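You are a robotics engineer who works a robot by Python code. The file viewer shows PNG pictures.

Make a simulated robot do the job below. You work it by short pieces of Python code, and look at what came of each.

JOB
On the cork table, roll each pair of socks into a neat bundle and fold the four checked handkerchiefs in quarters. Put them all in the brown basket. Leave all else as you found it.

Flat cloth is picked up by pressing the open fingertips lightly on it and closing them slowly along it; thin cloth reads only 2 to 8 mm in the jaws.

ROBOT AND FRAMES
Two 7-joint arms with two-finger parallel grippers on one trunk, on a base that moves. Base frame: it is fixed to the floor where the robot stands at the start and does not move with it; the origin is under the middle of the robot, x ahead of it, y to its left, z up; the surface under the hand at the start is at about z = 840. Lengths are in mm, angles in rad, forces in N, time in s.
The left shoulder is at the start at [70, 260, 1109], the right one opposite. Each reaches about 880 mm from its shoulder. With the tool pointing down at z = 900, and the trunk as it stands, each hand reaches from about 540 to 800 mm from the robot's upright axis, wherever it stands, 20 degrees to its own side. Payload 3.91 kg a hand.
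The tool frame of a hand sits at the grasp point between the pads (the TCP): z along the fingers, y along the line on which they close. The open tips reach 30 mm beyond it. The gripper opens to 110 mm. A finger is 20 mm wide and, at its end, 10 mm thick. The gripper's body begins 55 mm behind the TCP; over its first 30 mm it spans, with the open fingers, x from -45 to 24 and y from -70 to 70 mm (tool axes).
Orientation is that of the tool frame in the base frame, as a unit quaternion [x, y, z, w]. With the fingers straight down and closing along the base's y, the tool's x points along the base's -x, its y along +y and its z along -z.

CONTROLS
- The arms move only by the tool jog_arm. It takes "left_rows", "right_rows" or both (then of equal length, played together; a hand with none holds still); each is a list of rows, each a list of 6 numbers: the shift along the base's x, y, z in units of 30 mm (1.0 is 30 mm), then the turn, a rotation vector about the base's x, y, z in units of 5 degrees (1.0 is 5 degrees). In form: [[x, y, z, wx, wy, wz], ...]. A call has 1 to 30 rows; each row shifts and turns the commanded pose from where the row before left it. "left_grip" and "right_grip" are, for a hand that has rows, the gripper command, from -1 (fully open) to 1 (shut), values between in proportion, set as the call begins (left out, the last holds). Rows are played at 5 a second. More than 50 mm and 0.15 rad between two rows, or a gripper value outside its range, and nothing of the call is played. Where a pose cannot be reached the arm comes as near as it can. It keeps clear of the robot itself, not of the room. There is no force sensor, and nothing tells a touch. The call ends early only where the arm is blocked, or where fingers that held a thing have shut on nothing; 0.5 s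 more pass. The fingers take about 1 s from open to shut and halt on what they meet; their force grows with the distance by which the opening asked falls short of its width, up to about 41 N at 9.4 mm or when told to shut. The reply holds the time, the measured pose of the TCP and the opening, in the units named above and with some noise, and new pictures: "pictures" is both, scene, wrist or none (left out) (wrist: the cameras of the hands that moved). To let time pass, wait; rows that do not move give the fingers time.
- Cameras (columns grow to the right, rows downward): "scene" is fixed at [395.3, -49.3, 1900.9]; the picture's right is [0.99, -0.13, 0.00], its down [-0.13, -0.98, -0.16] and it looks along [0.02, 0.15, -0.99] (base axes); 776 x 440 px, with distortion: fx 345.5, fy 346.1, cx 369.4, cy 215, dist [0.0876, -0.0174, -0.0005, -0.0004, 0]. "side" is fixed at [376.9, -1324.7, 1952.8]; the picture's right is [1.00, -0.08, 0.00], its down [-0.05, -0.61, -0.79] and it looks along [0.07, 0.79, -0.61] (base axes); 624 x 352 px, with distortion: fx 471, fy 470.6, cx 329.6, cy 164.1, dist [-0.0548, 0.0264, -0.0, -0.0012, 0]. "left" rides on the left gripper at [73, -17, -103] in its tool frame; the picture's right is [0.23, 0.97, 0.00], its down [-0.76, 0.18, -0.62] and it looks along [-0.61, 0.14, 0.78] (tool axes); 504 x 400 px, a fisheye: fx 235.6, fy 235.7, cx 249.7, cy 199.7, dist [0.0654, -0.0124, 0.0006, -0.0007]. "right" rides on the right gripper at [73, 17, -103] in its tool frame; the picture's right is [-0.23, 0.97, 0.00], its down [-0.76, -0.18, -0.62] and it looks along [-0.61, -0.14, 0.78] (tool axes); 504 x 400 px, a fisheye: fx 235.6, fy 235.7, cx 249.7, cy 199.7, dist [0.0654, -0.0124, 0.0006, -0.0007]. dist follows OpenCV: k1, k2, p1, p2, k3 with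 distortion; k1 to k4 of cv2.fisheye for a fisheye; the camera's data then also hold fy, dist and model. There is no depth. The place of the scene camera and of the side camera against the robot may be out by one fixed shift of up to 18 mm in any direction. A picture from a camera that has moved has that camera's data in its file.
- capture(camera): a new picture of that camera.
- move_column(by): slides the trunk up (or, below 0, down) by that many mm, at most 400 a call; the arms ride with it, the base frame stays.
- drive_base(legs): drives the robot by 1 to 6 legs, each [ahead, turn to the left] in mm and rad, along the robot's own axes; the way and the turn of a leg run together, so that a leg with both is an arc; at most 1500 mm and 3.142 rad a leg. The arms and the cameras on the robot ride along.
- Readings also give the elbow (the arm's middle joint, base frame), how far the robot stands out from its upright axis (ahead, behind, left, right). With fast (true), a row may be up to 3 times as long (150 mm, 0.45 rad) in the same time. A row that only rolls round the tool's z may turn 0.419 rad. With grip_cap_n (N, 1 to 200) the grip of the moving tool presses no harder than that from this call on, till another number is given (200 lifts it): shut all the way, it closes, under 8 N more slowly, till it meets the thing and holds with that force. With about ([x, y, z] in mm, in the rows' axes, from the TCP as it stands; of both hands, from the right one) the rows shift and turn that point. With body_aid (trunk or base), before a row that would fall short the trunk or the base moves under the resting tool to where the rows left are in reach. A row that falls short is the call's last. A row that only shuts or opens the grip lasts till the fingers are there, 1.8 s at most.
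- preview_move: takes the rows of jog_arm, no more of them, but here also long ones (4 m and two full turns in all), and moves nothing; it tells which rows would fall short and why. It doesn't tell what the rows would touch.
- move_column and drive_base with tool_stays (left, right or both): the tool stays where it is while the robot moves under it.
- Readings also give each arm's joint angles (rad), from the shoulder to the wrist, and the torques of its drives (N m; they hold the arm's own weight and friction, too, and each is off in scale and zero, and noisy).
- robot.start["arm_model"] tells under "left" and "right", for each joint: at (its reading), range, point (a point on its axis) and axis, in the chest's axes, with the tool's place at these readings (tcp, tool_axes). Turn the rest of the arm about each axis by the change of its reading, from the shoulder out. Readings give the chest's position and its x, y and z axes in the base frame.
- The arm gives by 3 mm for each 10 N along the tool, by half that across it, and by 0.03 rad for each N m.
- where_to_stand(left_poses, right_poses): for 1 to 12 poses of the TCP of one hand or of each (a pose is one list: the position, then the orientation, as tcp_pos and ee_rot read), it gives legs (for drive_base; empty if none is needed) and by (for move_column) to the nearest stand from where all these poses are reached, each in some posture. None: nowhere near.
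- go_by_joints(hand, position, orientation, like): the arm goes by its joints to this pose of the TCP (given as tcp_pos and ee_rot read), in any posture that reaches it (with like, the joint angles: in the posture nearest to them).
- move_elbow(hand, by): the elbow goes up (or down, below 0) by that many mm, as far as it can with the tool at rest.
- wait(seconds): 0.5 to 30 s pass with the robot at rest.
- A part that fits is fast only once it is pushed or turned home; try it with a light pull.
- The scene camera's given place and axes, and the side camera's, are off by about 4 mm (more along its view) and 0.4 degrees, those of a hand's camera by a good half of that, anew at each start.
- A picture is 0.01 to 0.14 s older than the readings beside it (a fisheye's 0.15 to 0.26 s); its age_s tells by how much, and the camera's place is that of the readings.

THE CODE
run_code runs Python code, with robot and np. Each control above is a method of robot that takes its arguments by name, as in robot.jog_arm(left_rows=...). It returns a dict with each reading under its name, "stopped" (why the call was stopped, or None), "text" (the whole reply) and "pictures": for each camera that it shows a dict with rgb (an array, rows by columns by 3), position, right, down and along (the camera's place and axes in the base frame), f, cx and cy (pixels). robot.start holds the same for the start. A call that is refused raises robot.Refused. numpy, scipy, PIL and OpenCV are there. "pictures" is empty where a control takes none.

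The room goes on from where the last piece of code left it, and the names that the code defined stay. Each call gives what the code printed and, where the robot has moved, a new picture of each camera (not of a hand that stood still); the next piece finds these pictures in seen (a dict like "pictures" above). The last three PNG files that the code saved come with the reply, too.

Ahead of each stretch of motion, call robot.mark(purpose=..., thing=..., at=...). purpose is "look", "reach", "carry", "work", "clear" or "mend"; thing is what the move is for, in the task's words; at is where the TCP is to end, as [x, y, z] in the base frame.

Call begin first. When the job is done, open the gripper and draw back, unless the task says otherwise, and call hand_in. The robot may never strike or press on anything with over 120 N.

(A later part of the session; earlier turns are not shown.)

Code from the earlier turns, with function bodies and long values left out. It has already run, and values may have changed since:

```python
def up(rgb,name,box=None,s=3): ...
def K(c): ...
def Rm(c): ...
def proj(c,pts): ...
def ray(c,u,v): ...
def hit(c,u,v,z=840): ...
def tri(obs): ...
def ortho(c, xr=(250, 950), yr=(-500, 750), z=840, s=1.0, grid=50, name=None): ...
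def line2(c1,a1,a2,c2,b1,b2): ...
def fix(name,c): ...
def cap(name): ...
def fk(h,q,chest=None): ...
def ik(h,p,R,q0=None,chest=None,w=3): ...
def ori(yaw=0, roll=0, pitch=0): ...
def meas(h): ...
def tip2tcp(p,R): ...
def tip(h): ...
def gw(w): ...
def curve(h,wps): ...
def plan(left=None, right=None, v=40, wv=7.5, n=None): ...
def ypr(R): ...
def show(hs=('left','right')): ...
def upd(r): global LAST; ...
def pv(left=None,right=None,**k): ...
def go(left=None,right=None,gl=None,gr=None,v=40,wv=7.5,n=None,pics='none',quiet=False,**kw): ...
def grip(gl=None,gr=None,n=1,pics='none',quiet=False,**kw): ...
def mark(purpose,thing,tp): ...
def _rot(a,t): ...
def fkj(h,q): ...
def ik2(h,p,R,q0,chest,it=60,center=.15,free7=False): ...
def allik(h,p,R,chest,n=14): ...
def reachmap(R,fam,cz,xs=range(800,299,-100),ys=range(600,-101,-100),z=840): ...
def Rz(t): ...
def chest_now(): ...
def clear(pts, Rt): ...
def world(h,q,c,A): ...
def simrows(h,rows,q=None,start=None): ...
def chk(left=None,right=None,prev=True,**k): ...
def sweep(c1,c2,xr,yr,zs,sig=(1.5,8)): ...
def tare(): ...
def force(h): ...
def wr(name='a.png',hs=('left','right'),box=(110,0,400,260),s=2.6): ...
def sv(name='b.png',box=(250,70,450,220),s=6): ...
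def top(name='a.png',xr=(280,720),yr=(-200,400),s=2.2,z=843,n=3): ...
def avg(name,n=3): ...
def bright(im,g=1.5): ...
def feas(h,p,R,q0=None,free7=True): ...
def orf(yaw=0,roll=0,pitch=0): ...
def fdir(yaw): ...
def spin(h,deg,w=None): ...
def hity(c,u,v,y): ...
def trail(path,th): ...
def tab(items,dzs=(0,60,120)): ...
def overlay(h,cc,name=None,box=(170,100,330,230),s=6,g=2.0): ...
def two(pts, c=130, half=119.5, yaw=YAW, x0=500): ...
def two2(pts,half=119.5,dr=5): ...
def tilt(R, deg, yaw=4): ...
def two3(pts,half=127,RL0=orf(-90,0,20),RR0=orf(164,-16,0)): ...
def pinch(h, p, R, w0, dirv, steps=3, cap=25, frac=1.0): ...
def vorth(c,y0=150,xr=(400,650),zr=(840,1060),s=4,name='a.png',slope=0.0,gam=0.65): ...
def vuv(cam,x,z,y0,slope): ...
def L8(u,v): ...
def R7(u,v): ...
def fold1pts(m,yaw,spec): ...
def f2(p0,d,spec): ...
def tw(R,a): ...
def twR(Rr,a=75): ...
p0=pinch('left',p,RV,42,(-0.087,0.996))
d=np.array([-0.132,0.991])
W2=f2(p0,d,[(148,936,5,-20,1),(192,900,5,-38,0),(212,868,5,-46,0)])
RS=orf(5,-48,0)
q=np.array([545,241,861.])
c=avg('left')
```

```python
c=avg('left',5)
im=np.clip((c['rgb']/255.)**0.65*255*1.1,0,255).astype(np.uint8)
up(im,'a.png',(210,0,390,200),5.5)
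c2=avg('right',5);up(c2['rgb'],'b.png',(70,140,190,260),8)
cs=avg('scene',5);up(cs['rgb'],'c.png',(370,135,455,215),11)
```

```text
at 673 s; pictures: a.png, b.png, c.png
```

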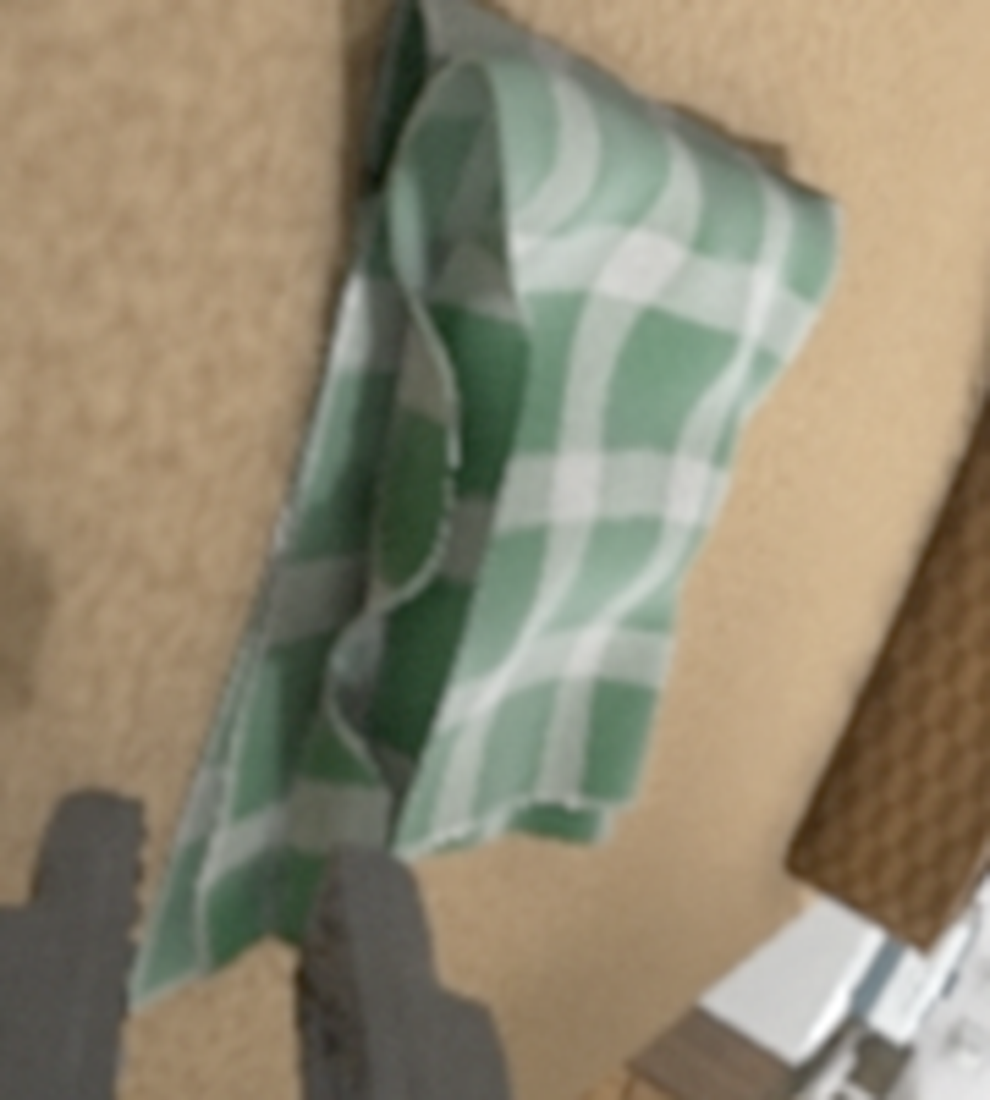

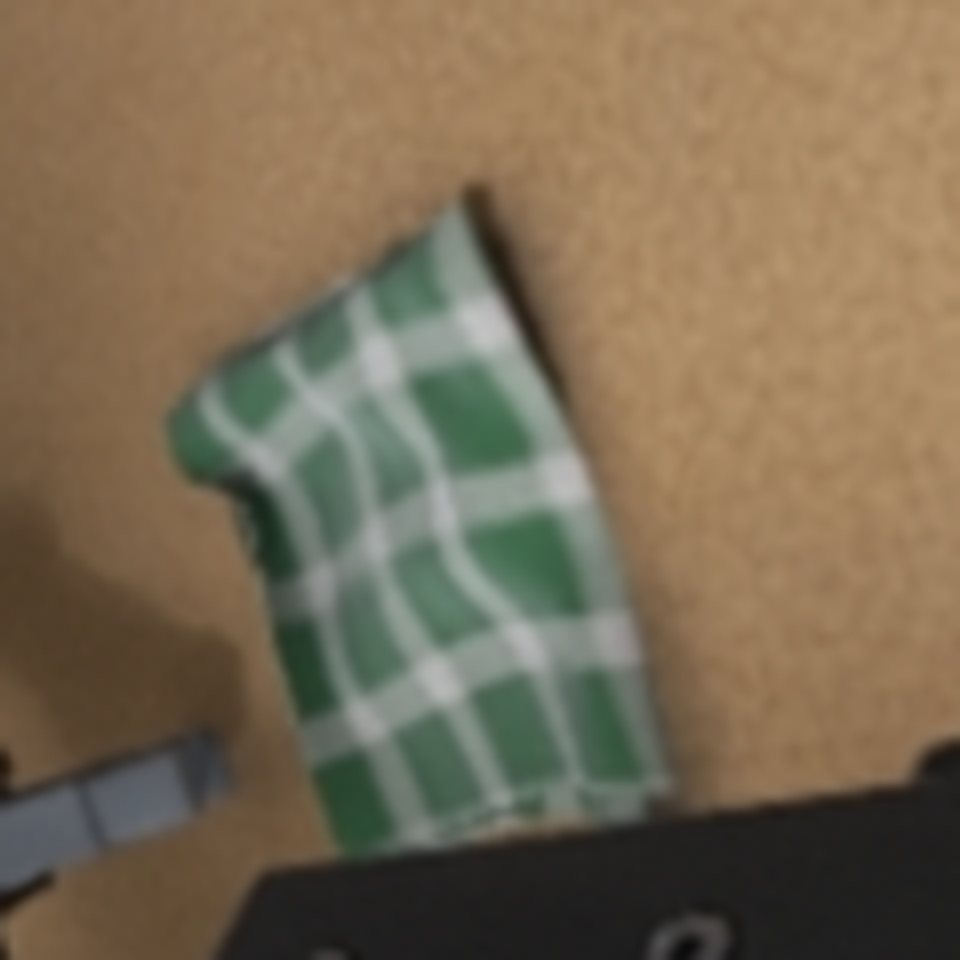

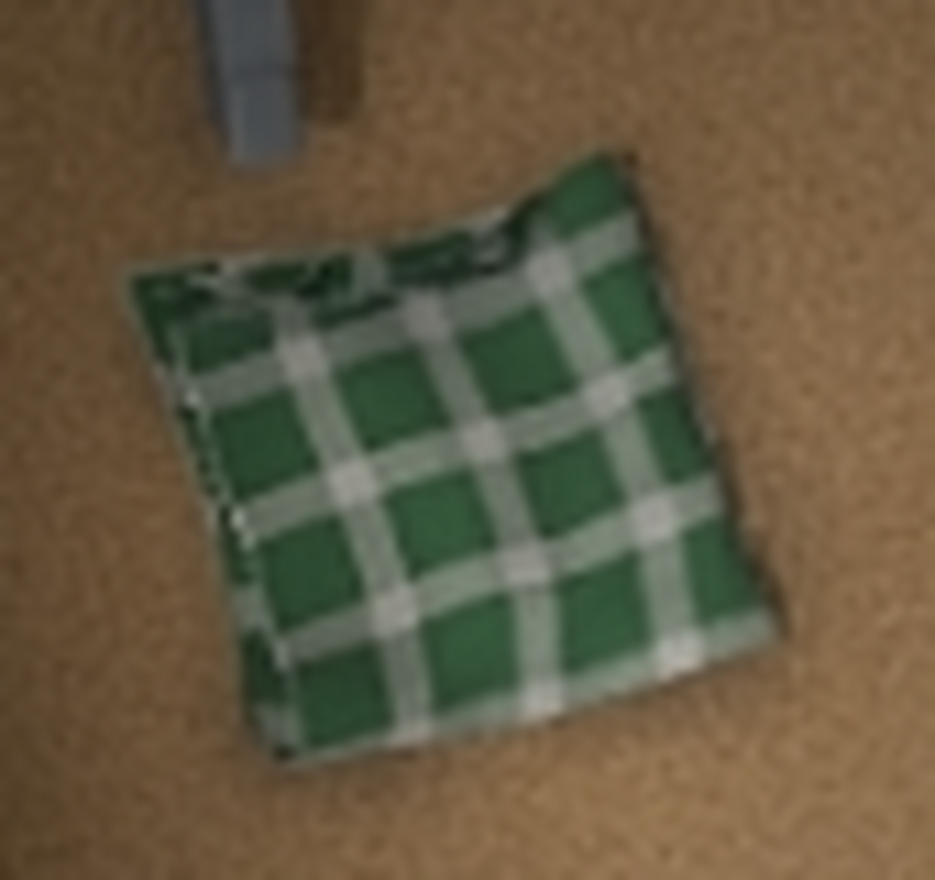

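```python
RP=orf(7.5,3,23)
Rr=[((578,20,955),orf(4,9,25)),((562,146,890),RP)]
if chk(right=Rr,v=32):
    mark('reach','green handkerchief',(562,146,890))
    go(right=Rr,gr=50,v=32)
c=avg('right');ortho(c,(460,660),(70,310),846,4.2,grid=20,name='a.png')
```

```text
sim right 11 rows err 0 margin 0.10 shelf 52 wall 480 q [ 1.46 -0.3  -2.02  1.37 -1.13 -0.43  0.1 ] elb [ 498.  -88. 1268.]
right tip [560.5 145.7 891.2] cmd [562. 146. 890.] ypr [-172.1   -3.   -23.2] w 50.0 q [ 1.45 -0.29 -2.    1.38 -1.14 -0.44  0.09] elb [499.0, -90.0, 1265.0] tq [16.09, 0.22, 2.56, -0.44, -0.23, -0.22, 0.11]
at 676 s; pictures: scene, right, side, a.png
```

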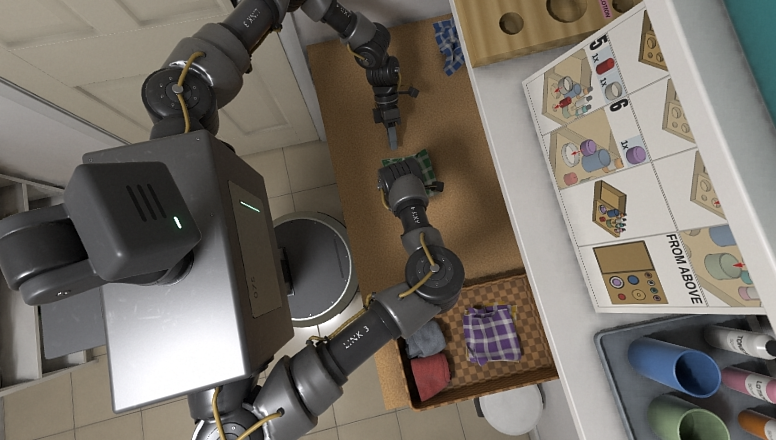

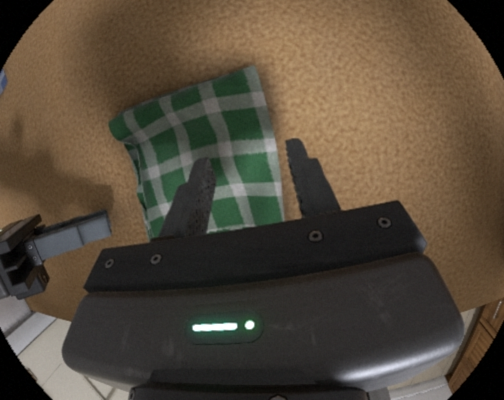

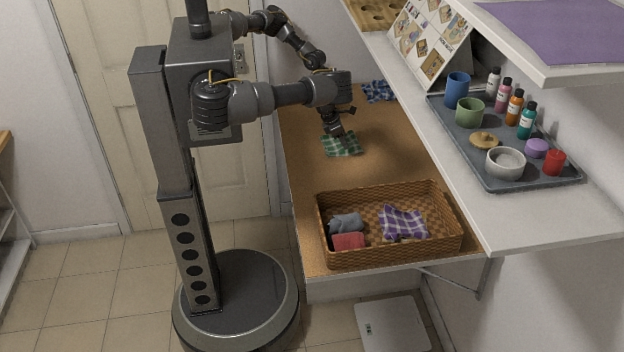

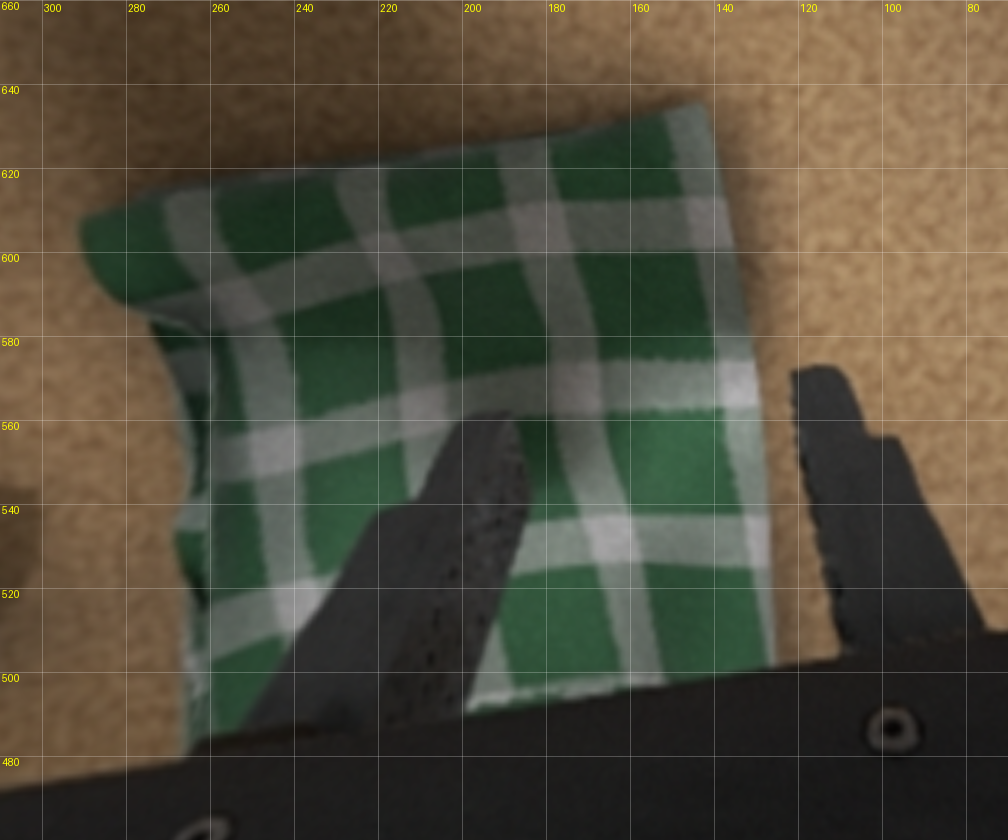

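```python
p=(561,149,843.5)
mark('reach','green handkerchief',p)
go(right=[((561,148,862),RP),(p,RP)],v=14)
q=pinch('right',p,RP,50,(-0.13,0.991),steps=4,frac=0.92)
wr('a.png',('left','right'),box=(90,0,400,260))
```

```text
right tip [559.1 148.9 845.3] cmd [561.  149.  843.5] ypr [-172.2   -3.   -23.2] w 50.0 q [ 1.33 -0.3  -2.03  1.26 -1.08 -0.51 -0.02] elb [489.0, -89.0, 1224.0] tq [15.64, -0.95, 2.22, -0.37, -0.08, -0.06, -0.08]
right tip [556.8 170.5 845.5] cmd [558.  171.8 843.5] ypr [-172.5   -3.   -23.1] w 10.5 q [ 1.29 -0.34 -1.96  1.16 -1.11 -0.52 -0.09] elb [477.0, -74.0, 1212.0] tq [14.83, -2.29, 2.05, -0.11, -0.02, -0.05, 0.09]
at 681 s; pictures: scene, right, side, a.png
```

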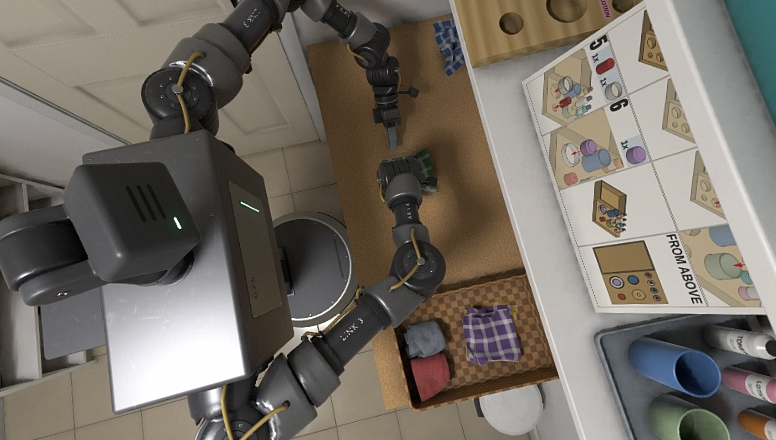

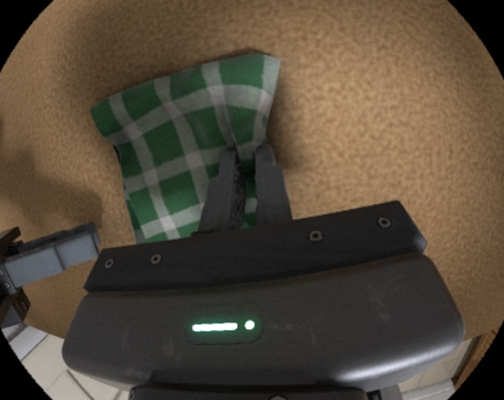

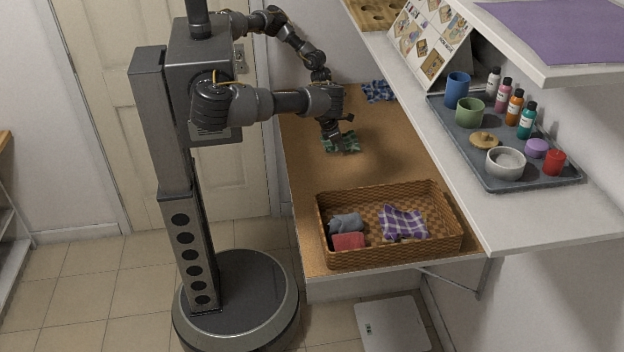

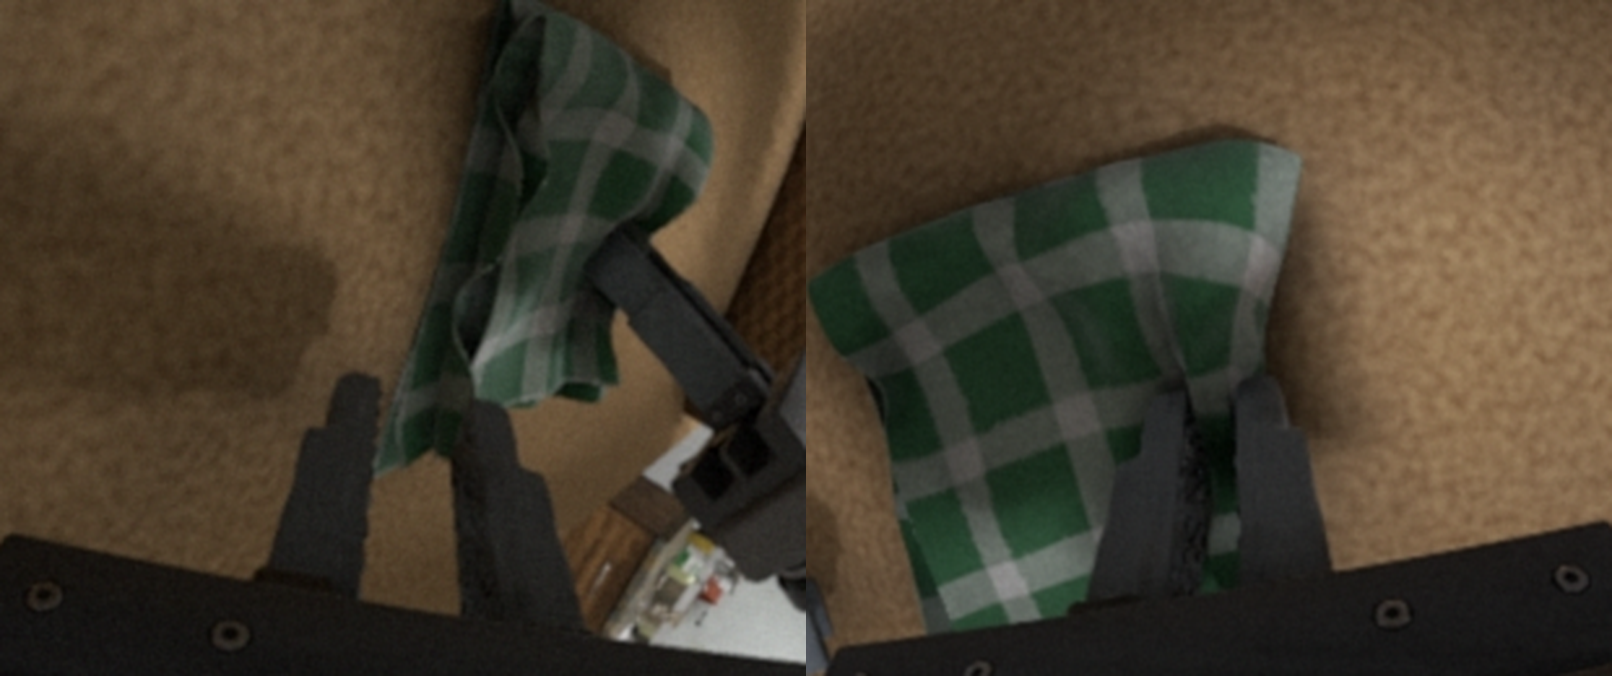

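```python
r=robot.capture(camera='right');print({k:v for k,v in r.items() if 'width' in k})
c2=avg('right',5)
im=np.clip((c2['rgb']/255.)**0.6*255*1.15,0,255).astype(np.uint8)
up(im,'a.png',(170,90,320,240),7)
c=avg('left',5)
im=np.clip((c['rgb']/255.)**0.6*255*1.15,0,255).astype(np.uint8)
up(im,'b.png',(220,0,400,200),5.5)
```

```text
{}
at 681 s; pictures: a.png, b.png
```

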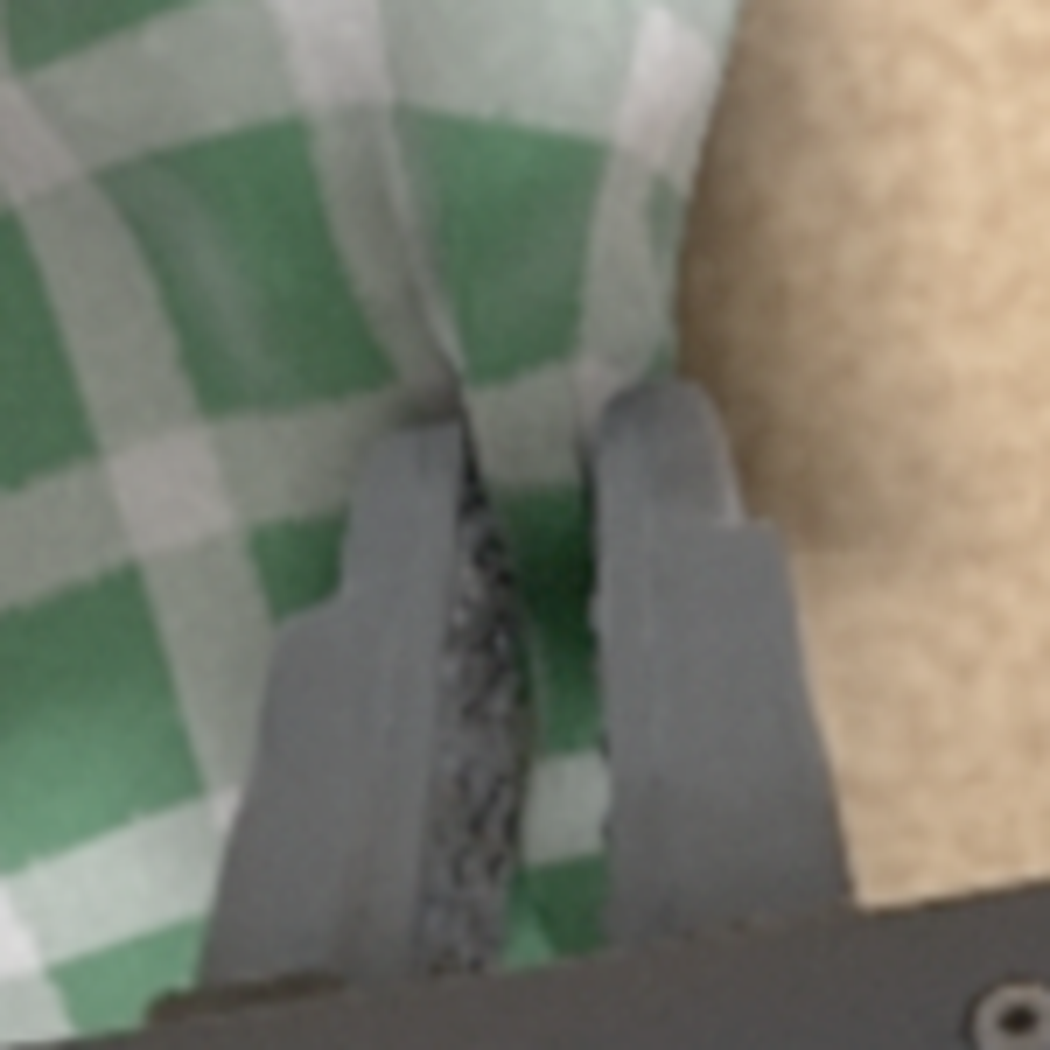

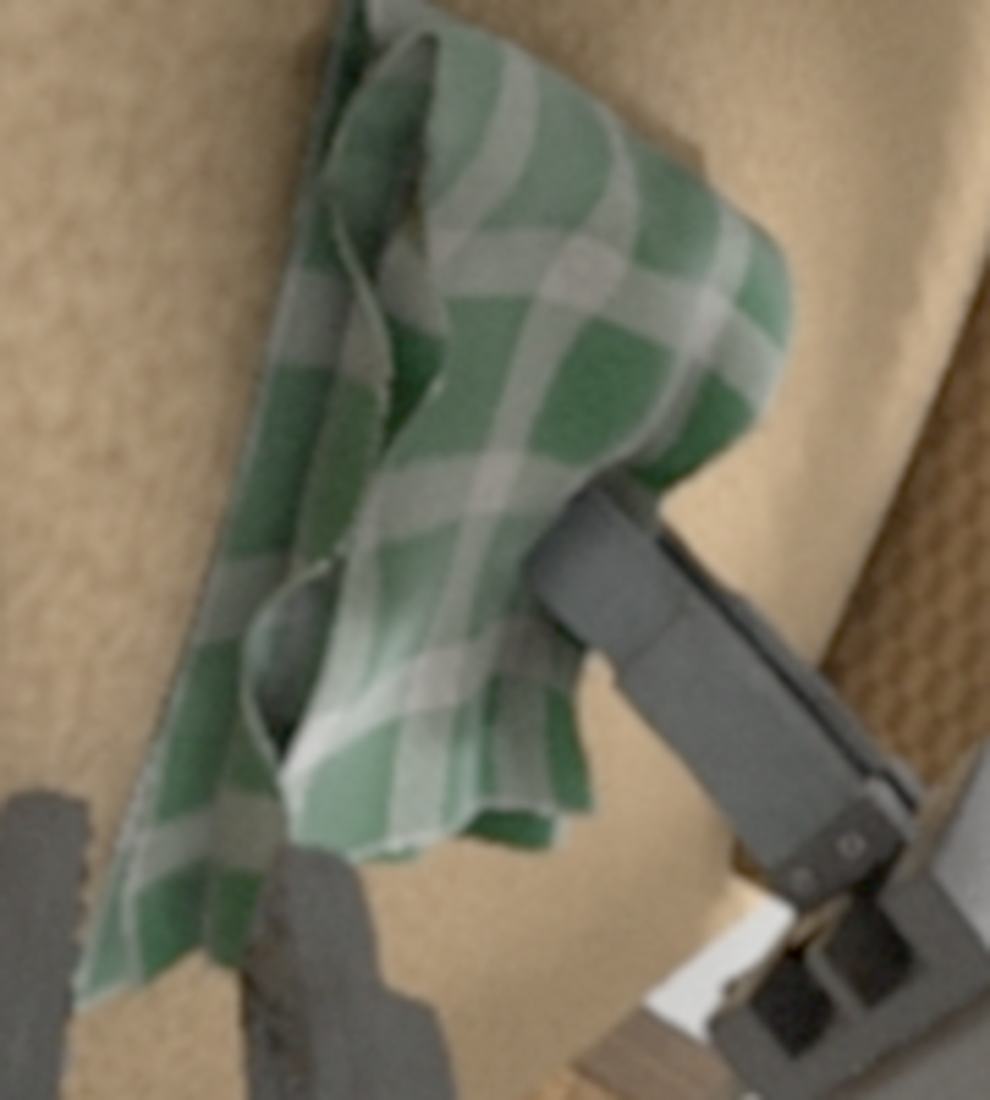

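```python
grip(gr=0,grip_cap_n=200,n=2)
c2=avg('right',5)
im=np.clip((c2['rgb']/255.)**0.6*255*1.15,0,255).astype(np.uint8)
up(im,'a.png',(170,90,320,240),7)
```

```text
right tip [557.  171.1 845.5] cmd [558.  171.8 843.5] ypr [-172.6   -2.9  -23.1] w 8.7 q [ 1.29 -0.34 -1.96  1.16 -1.11 -0.52 -0.09] elb [476.0, -73.0, 1212.1] tq [14.72, -2.21, 2.14, -0.11, 0.11, 0.05, -0.01]
at 682 s; pictures: scene, side, a.png
```

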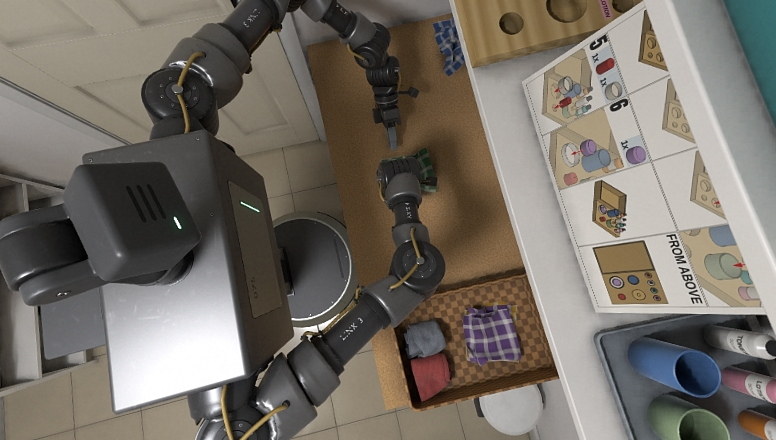

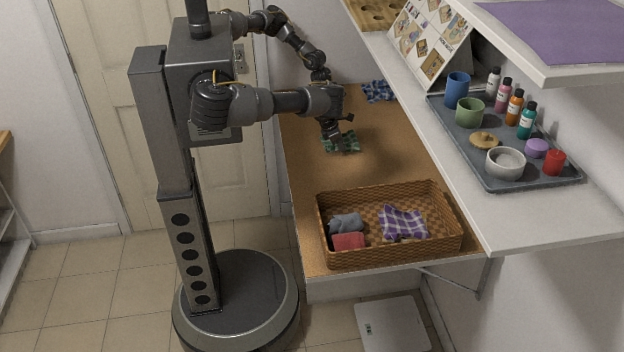

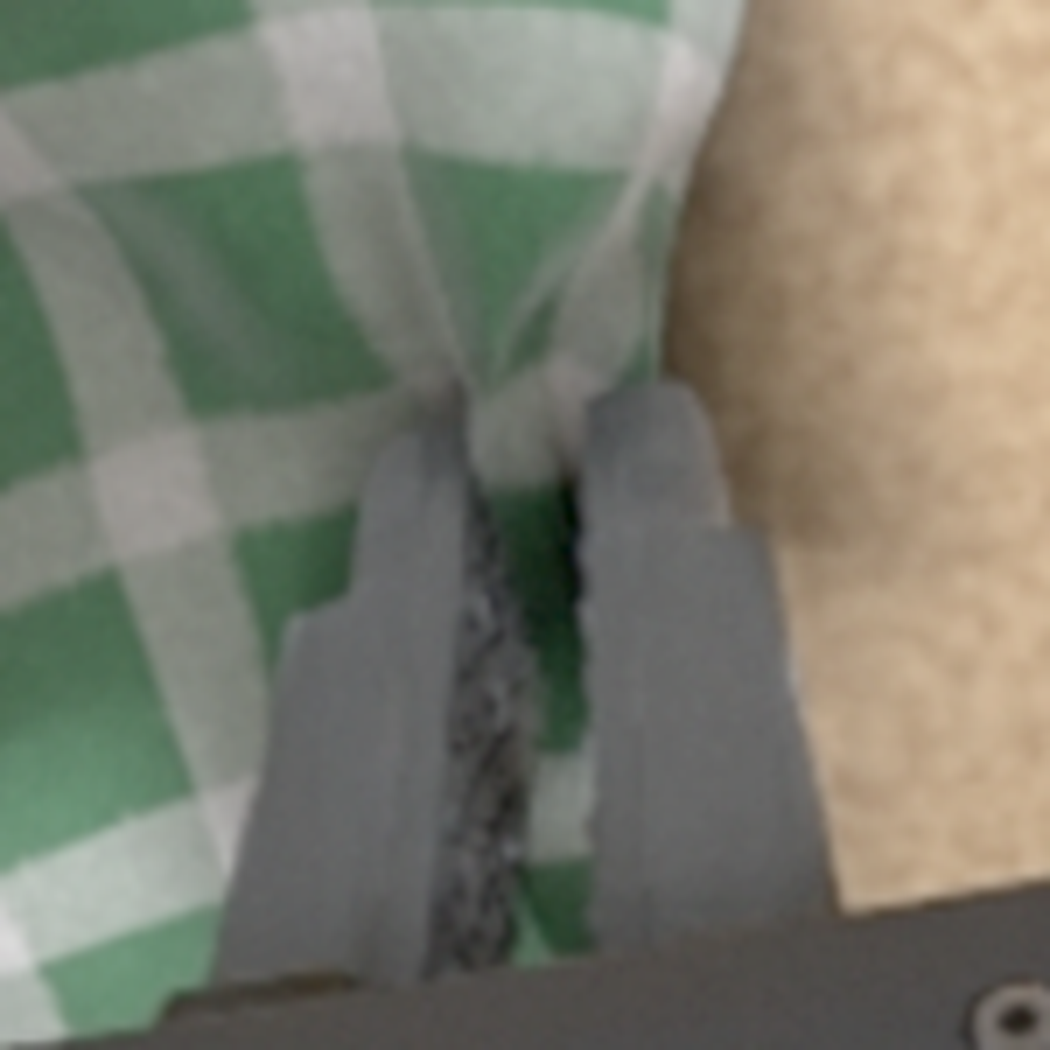

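```python
mark('carry','green handkerchief',(700,-290,885))
go(right=[((558,173,860),RP),((557,177,880),RP)],v=10)
c=avg('left',5)
im=np.clip((c['rgb']/255.)**0.6*255*1.15,0,255).astype(np.uint8)
up(im,'b.png',(220,0,420,200),5.5)
c2=avg('right',5)
im=np.clip((c2['rgb']/255.)**0.6*255*1.15,0,255).astype(np.uint8)
up(im,'a.png',(90,30,320,260),4.5)
```

```text
right tip [555.4 176.3 881.6] cmd [557. 177. 880.] ypr [-172.5   -2.9  -23.1] w 8.5 q [ 1.35 -0.34 -1.9   1.22 -1.2  -0.51 -0.03] elb [482.0, -72.0, 1234.0] tq [16.33, -1.1, 2.63, -0.74, -0.18, -0.14, -0.01]
at 684 s; pictures: scene, right, side, b.png, a.png
```

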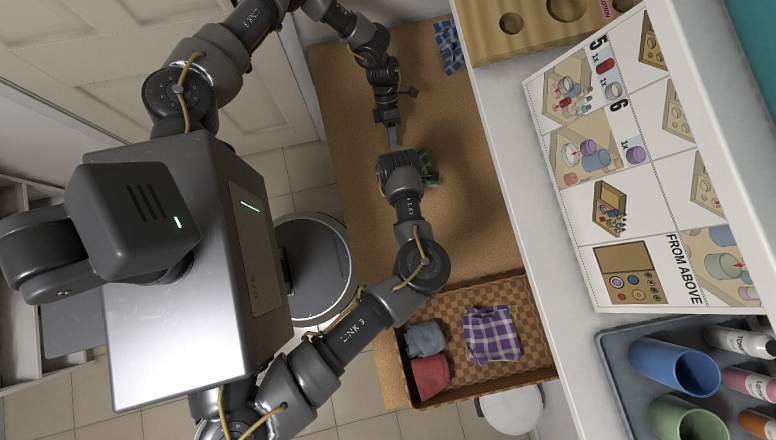

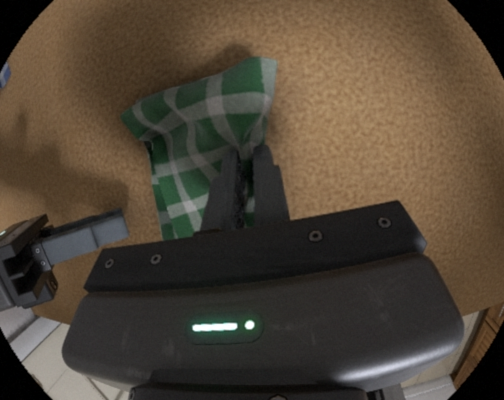

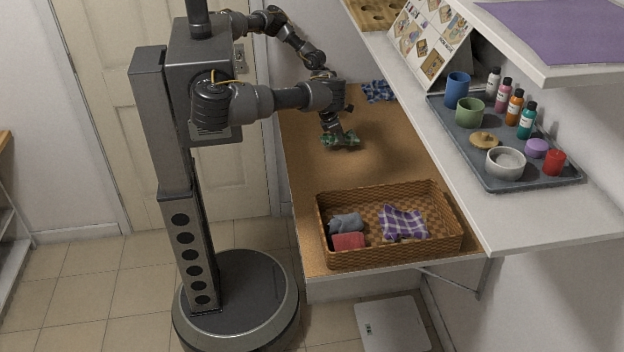

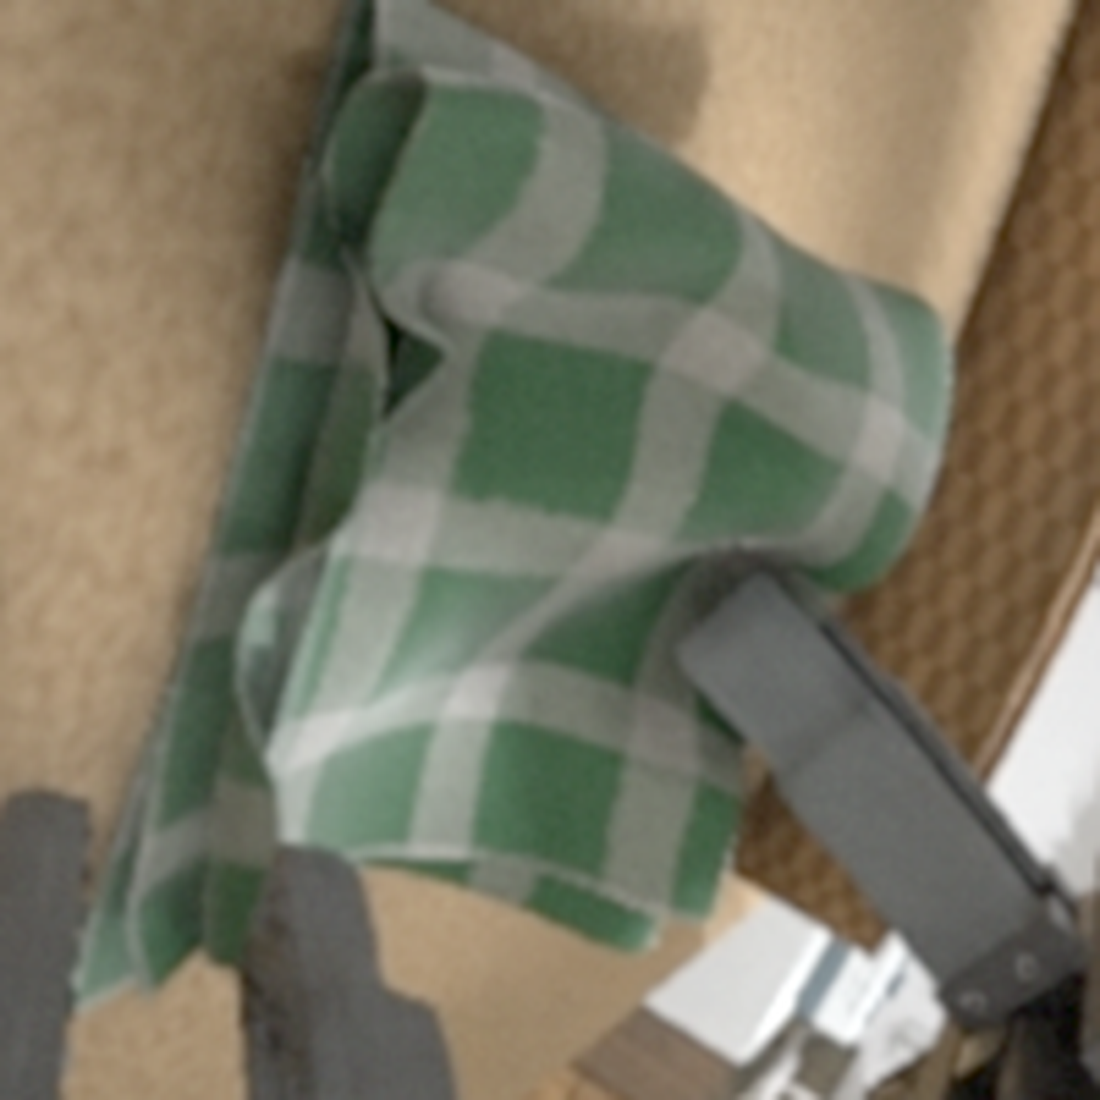

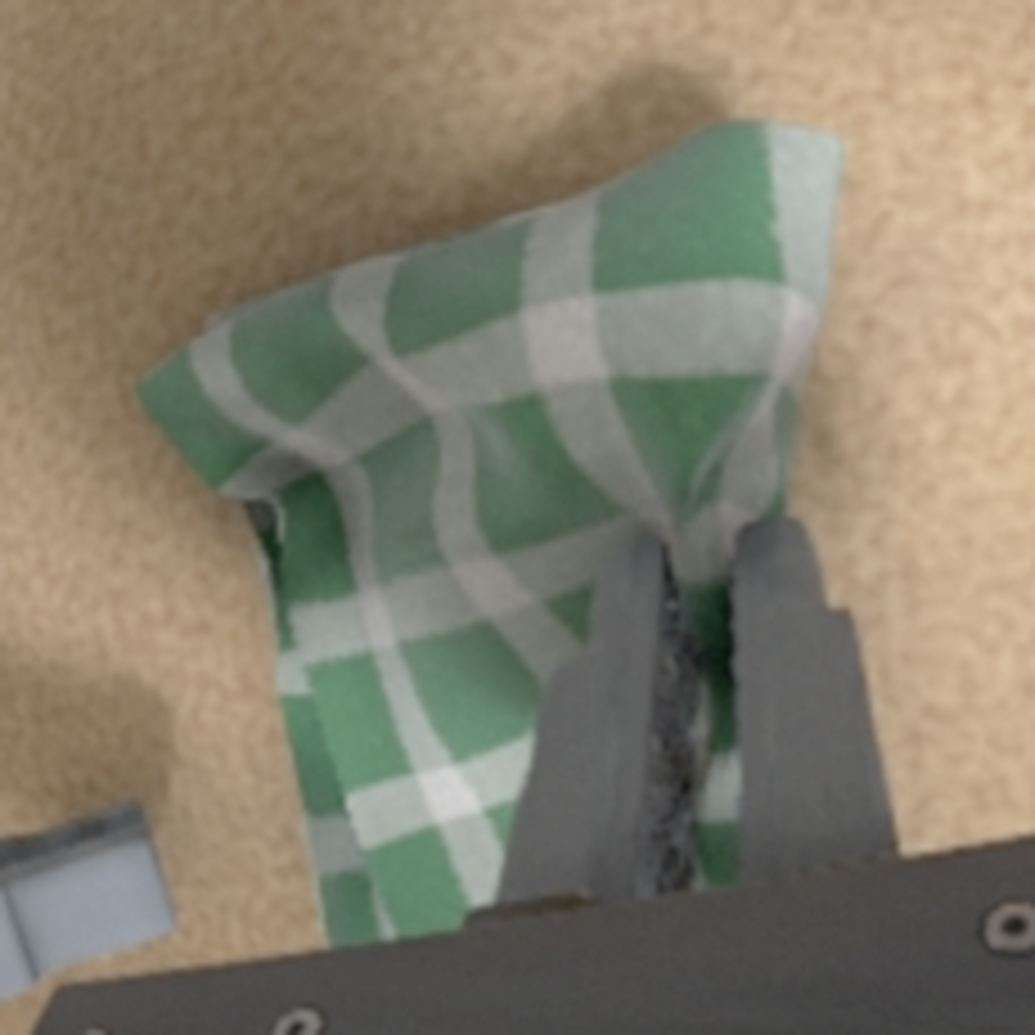

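```python
Rr=[((556,190,920),RP),((555,196,960),orf(7.5,3,25)),((557,190,1002),orf(7.5,3,27))]
print(chk(right=Rr,v=16))
go(right=Rr,v=16)
c=avg('left',3)
im=np.clip((c['rgb']/255.)**0.6*255*1.15,0,255).astype(np.uint8)
up(im,'b.png',(220,0,504,300),3.6)
sv('a.png',(290,80,400,170),10)
```

```text
sim right 9 rows err 0 margin 0.01 shelf 84 wall 430 q [ 1.6  -0.38 -1.79  1.38 -1.38 -0.4   0.18] elb [ 486.  -59. 1324.]
True
right tip [ 555.3  189.4 1003.2] cmd [ 557.  190. 1002.] ypr [-172.    -3.2  -27. ] w 8.5 q [ 1.67 -0.39 -1.87  1.42 -1.3  -0.33  0.23] elb [483.0, -56.0, 1343.0] tq [15.31, 2.51, 2.66, -1.92, -0.31, -0.27, -0.04]
at 687 s; pictures: scene, right, side, b.png, a.png
```

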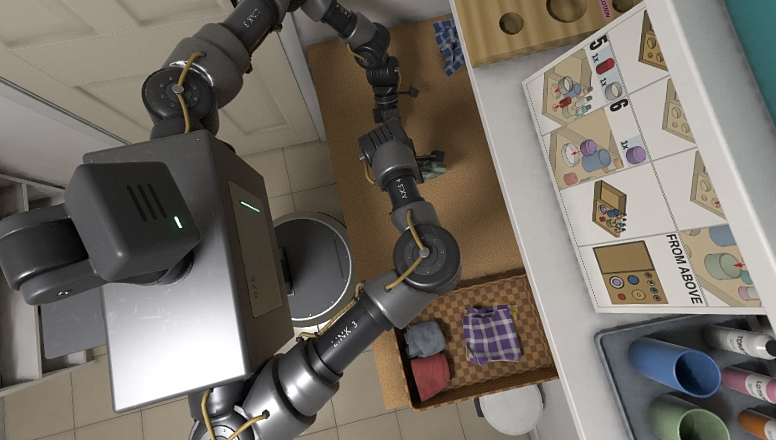

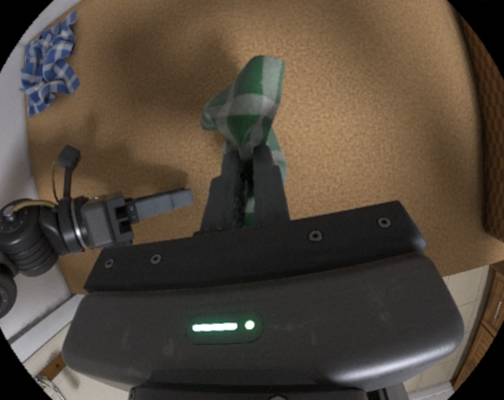

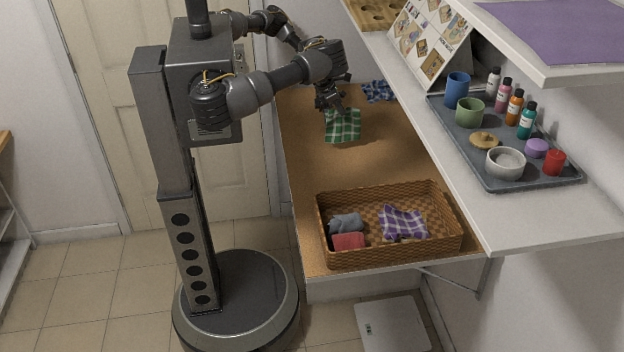

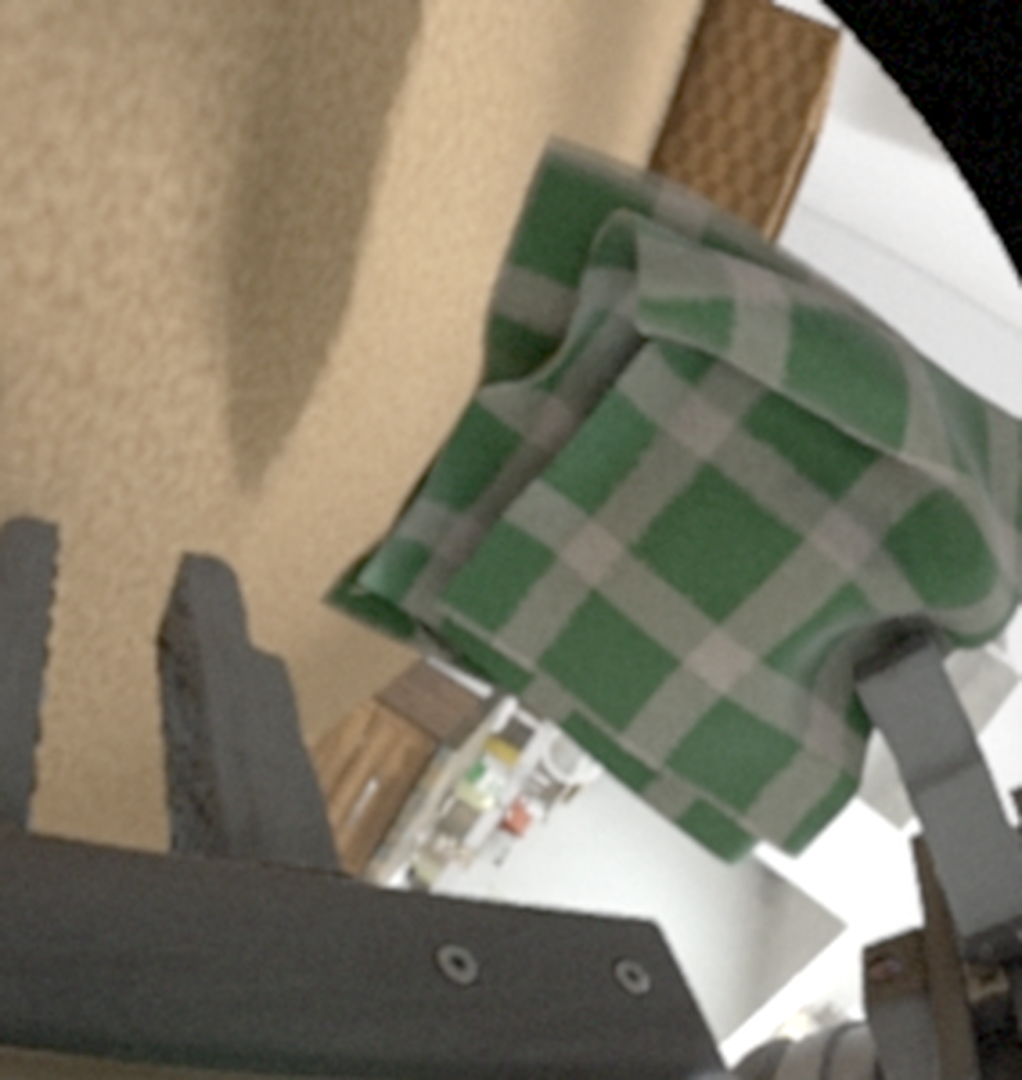

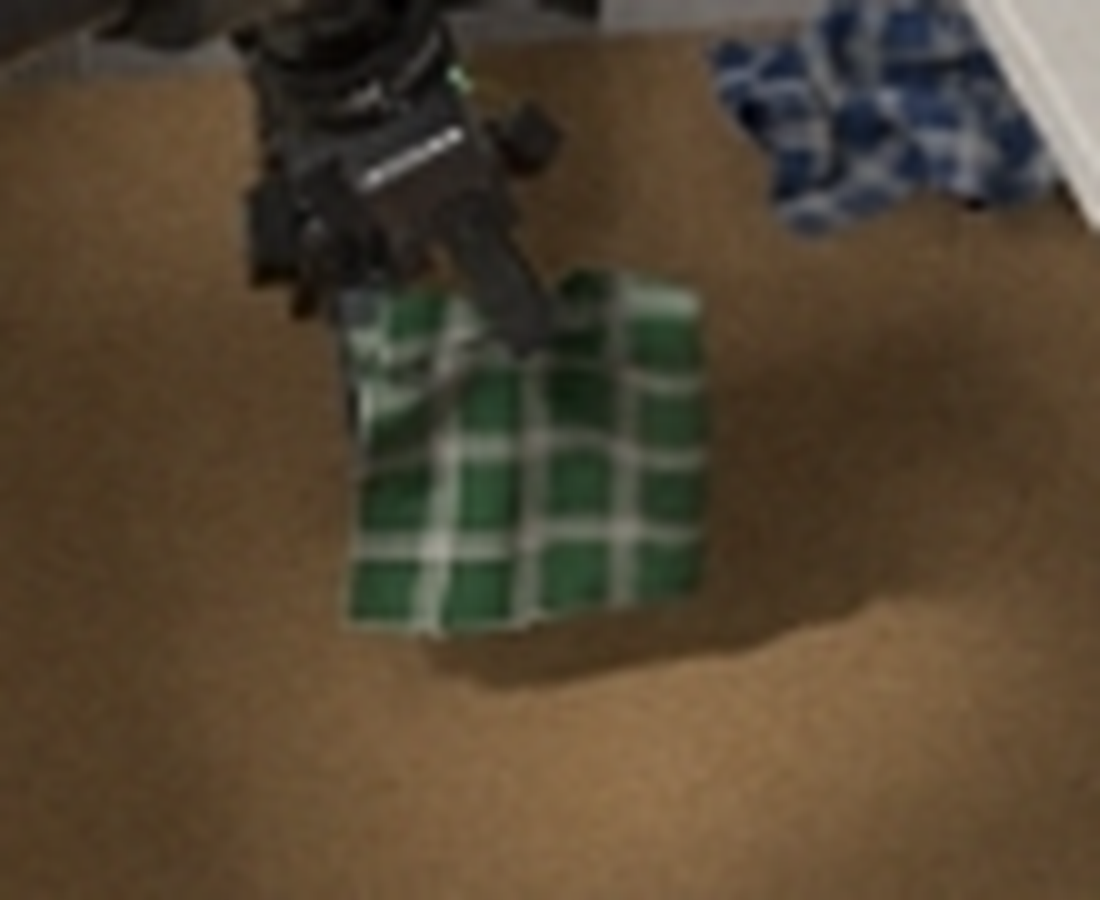

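```python
Rr=[((575,70,1050),orf(7,3,29)),((600,-90,1062),orf(7,3,31)),((630,-200,1060),orf(7,3,33))]
print(chk(right=Rr,v=26))
go(right=Rr,v=26)
c=avg('right',3)
im=np.clip((c['rgb']/255.)**0.7*255*1.15,0,255).astype(np.uint8)
up(im,'b.png',(130,0,430,230),4)
sv('a.png',(310,130,480,280),7)
```

```text
sim right 17 rows err 0 margin 0.04 shelf 24 wall 450 q [ 1.93  0.68 -2.11  2.24 -1.05 -0.54 -0.11] elb [ 483. -446. 1413.]
True
right tip [ 628.4 -200.3 1061.2] cmd [ 630. -200. 1060.] ypr [-172.8   -2.8  -33.3] w 8.5 q [ 1.91  0.69 -2.07  2.25 -1.09 -0.55 -0.1 ] elb [483.0, -449.0, 1407.0] tq [15.47, -0.58, 2.54, -1.57, -0.19, -0.32, 0.1]
at 692 s; pictures: scene, right, side, b.png, a.png
```

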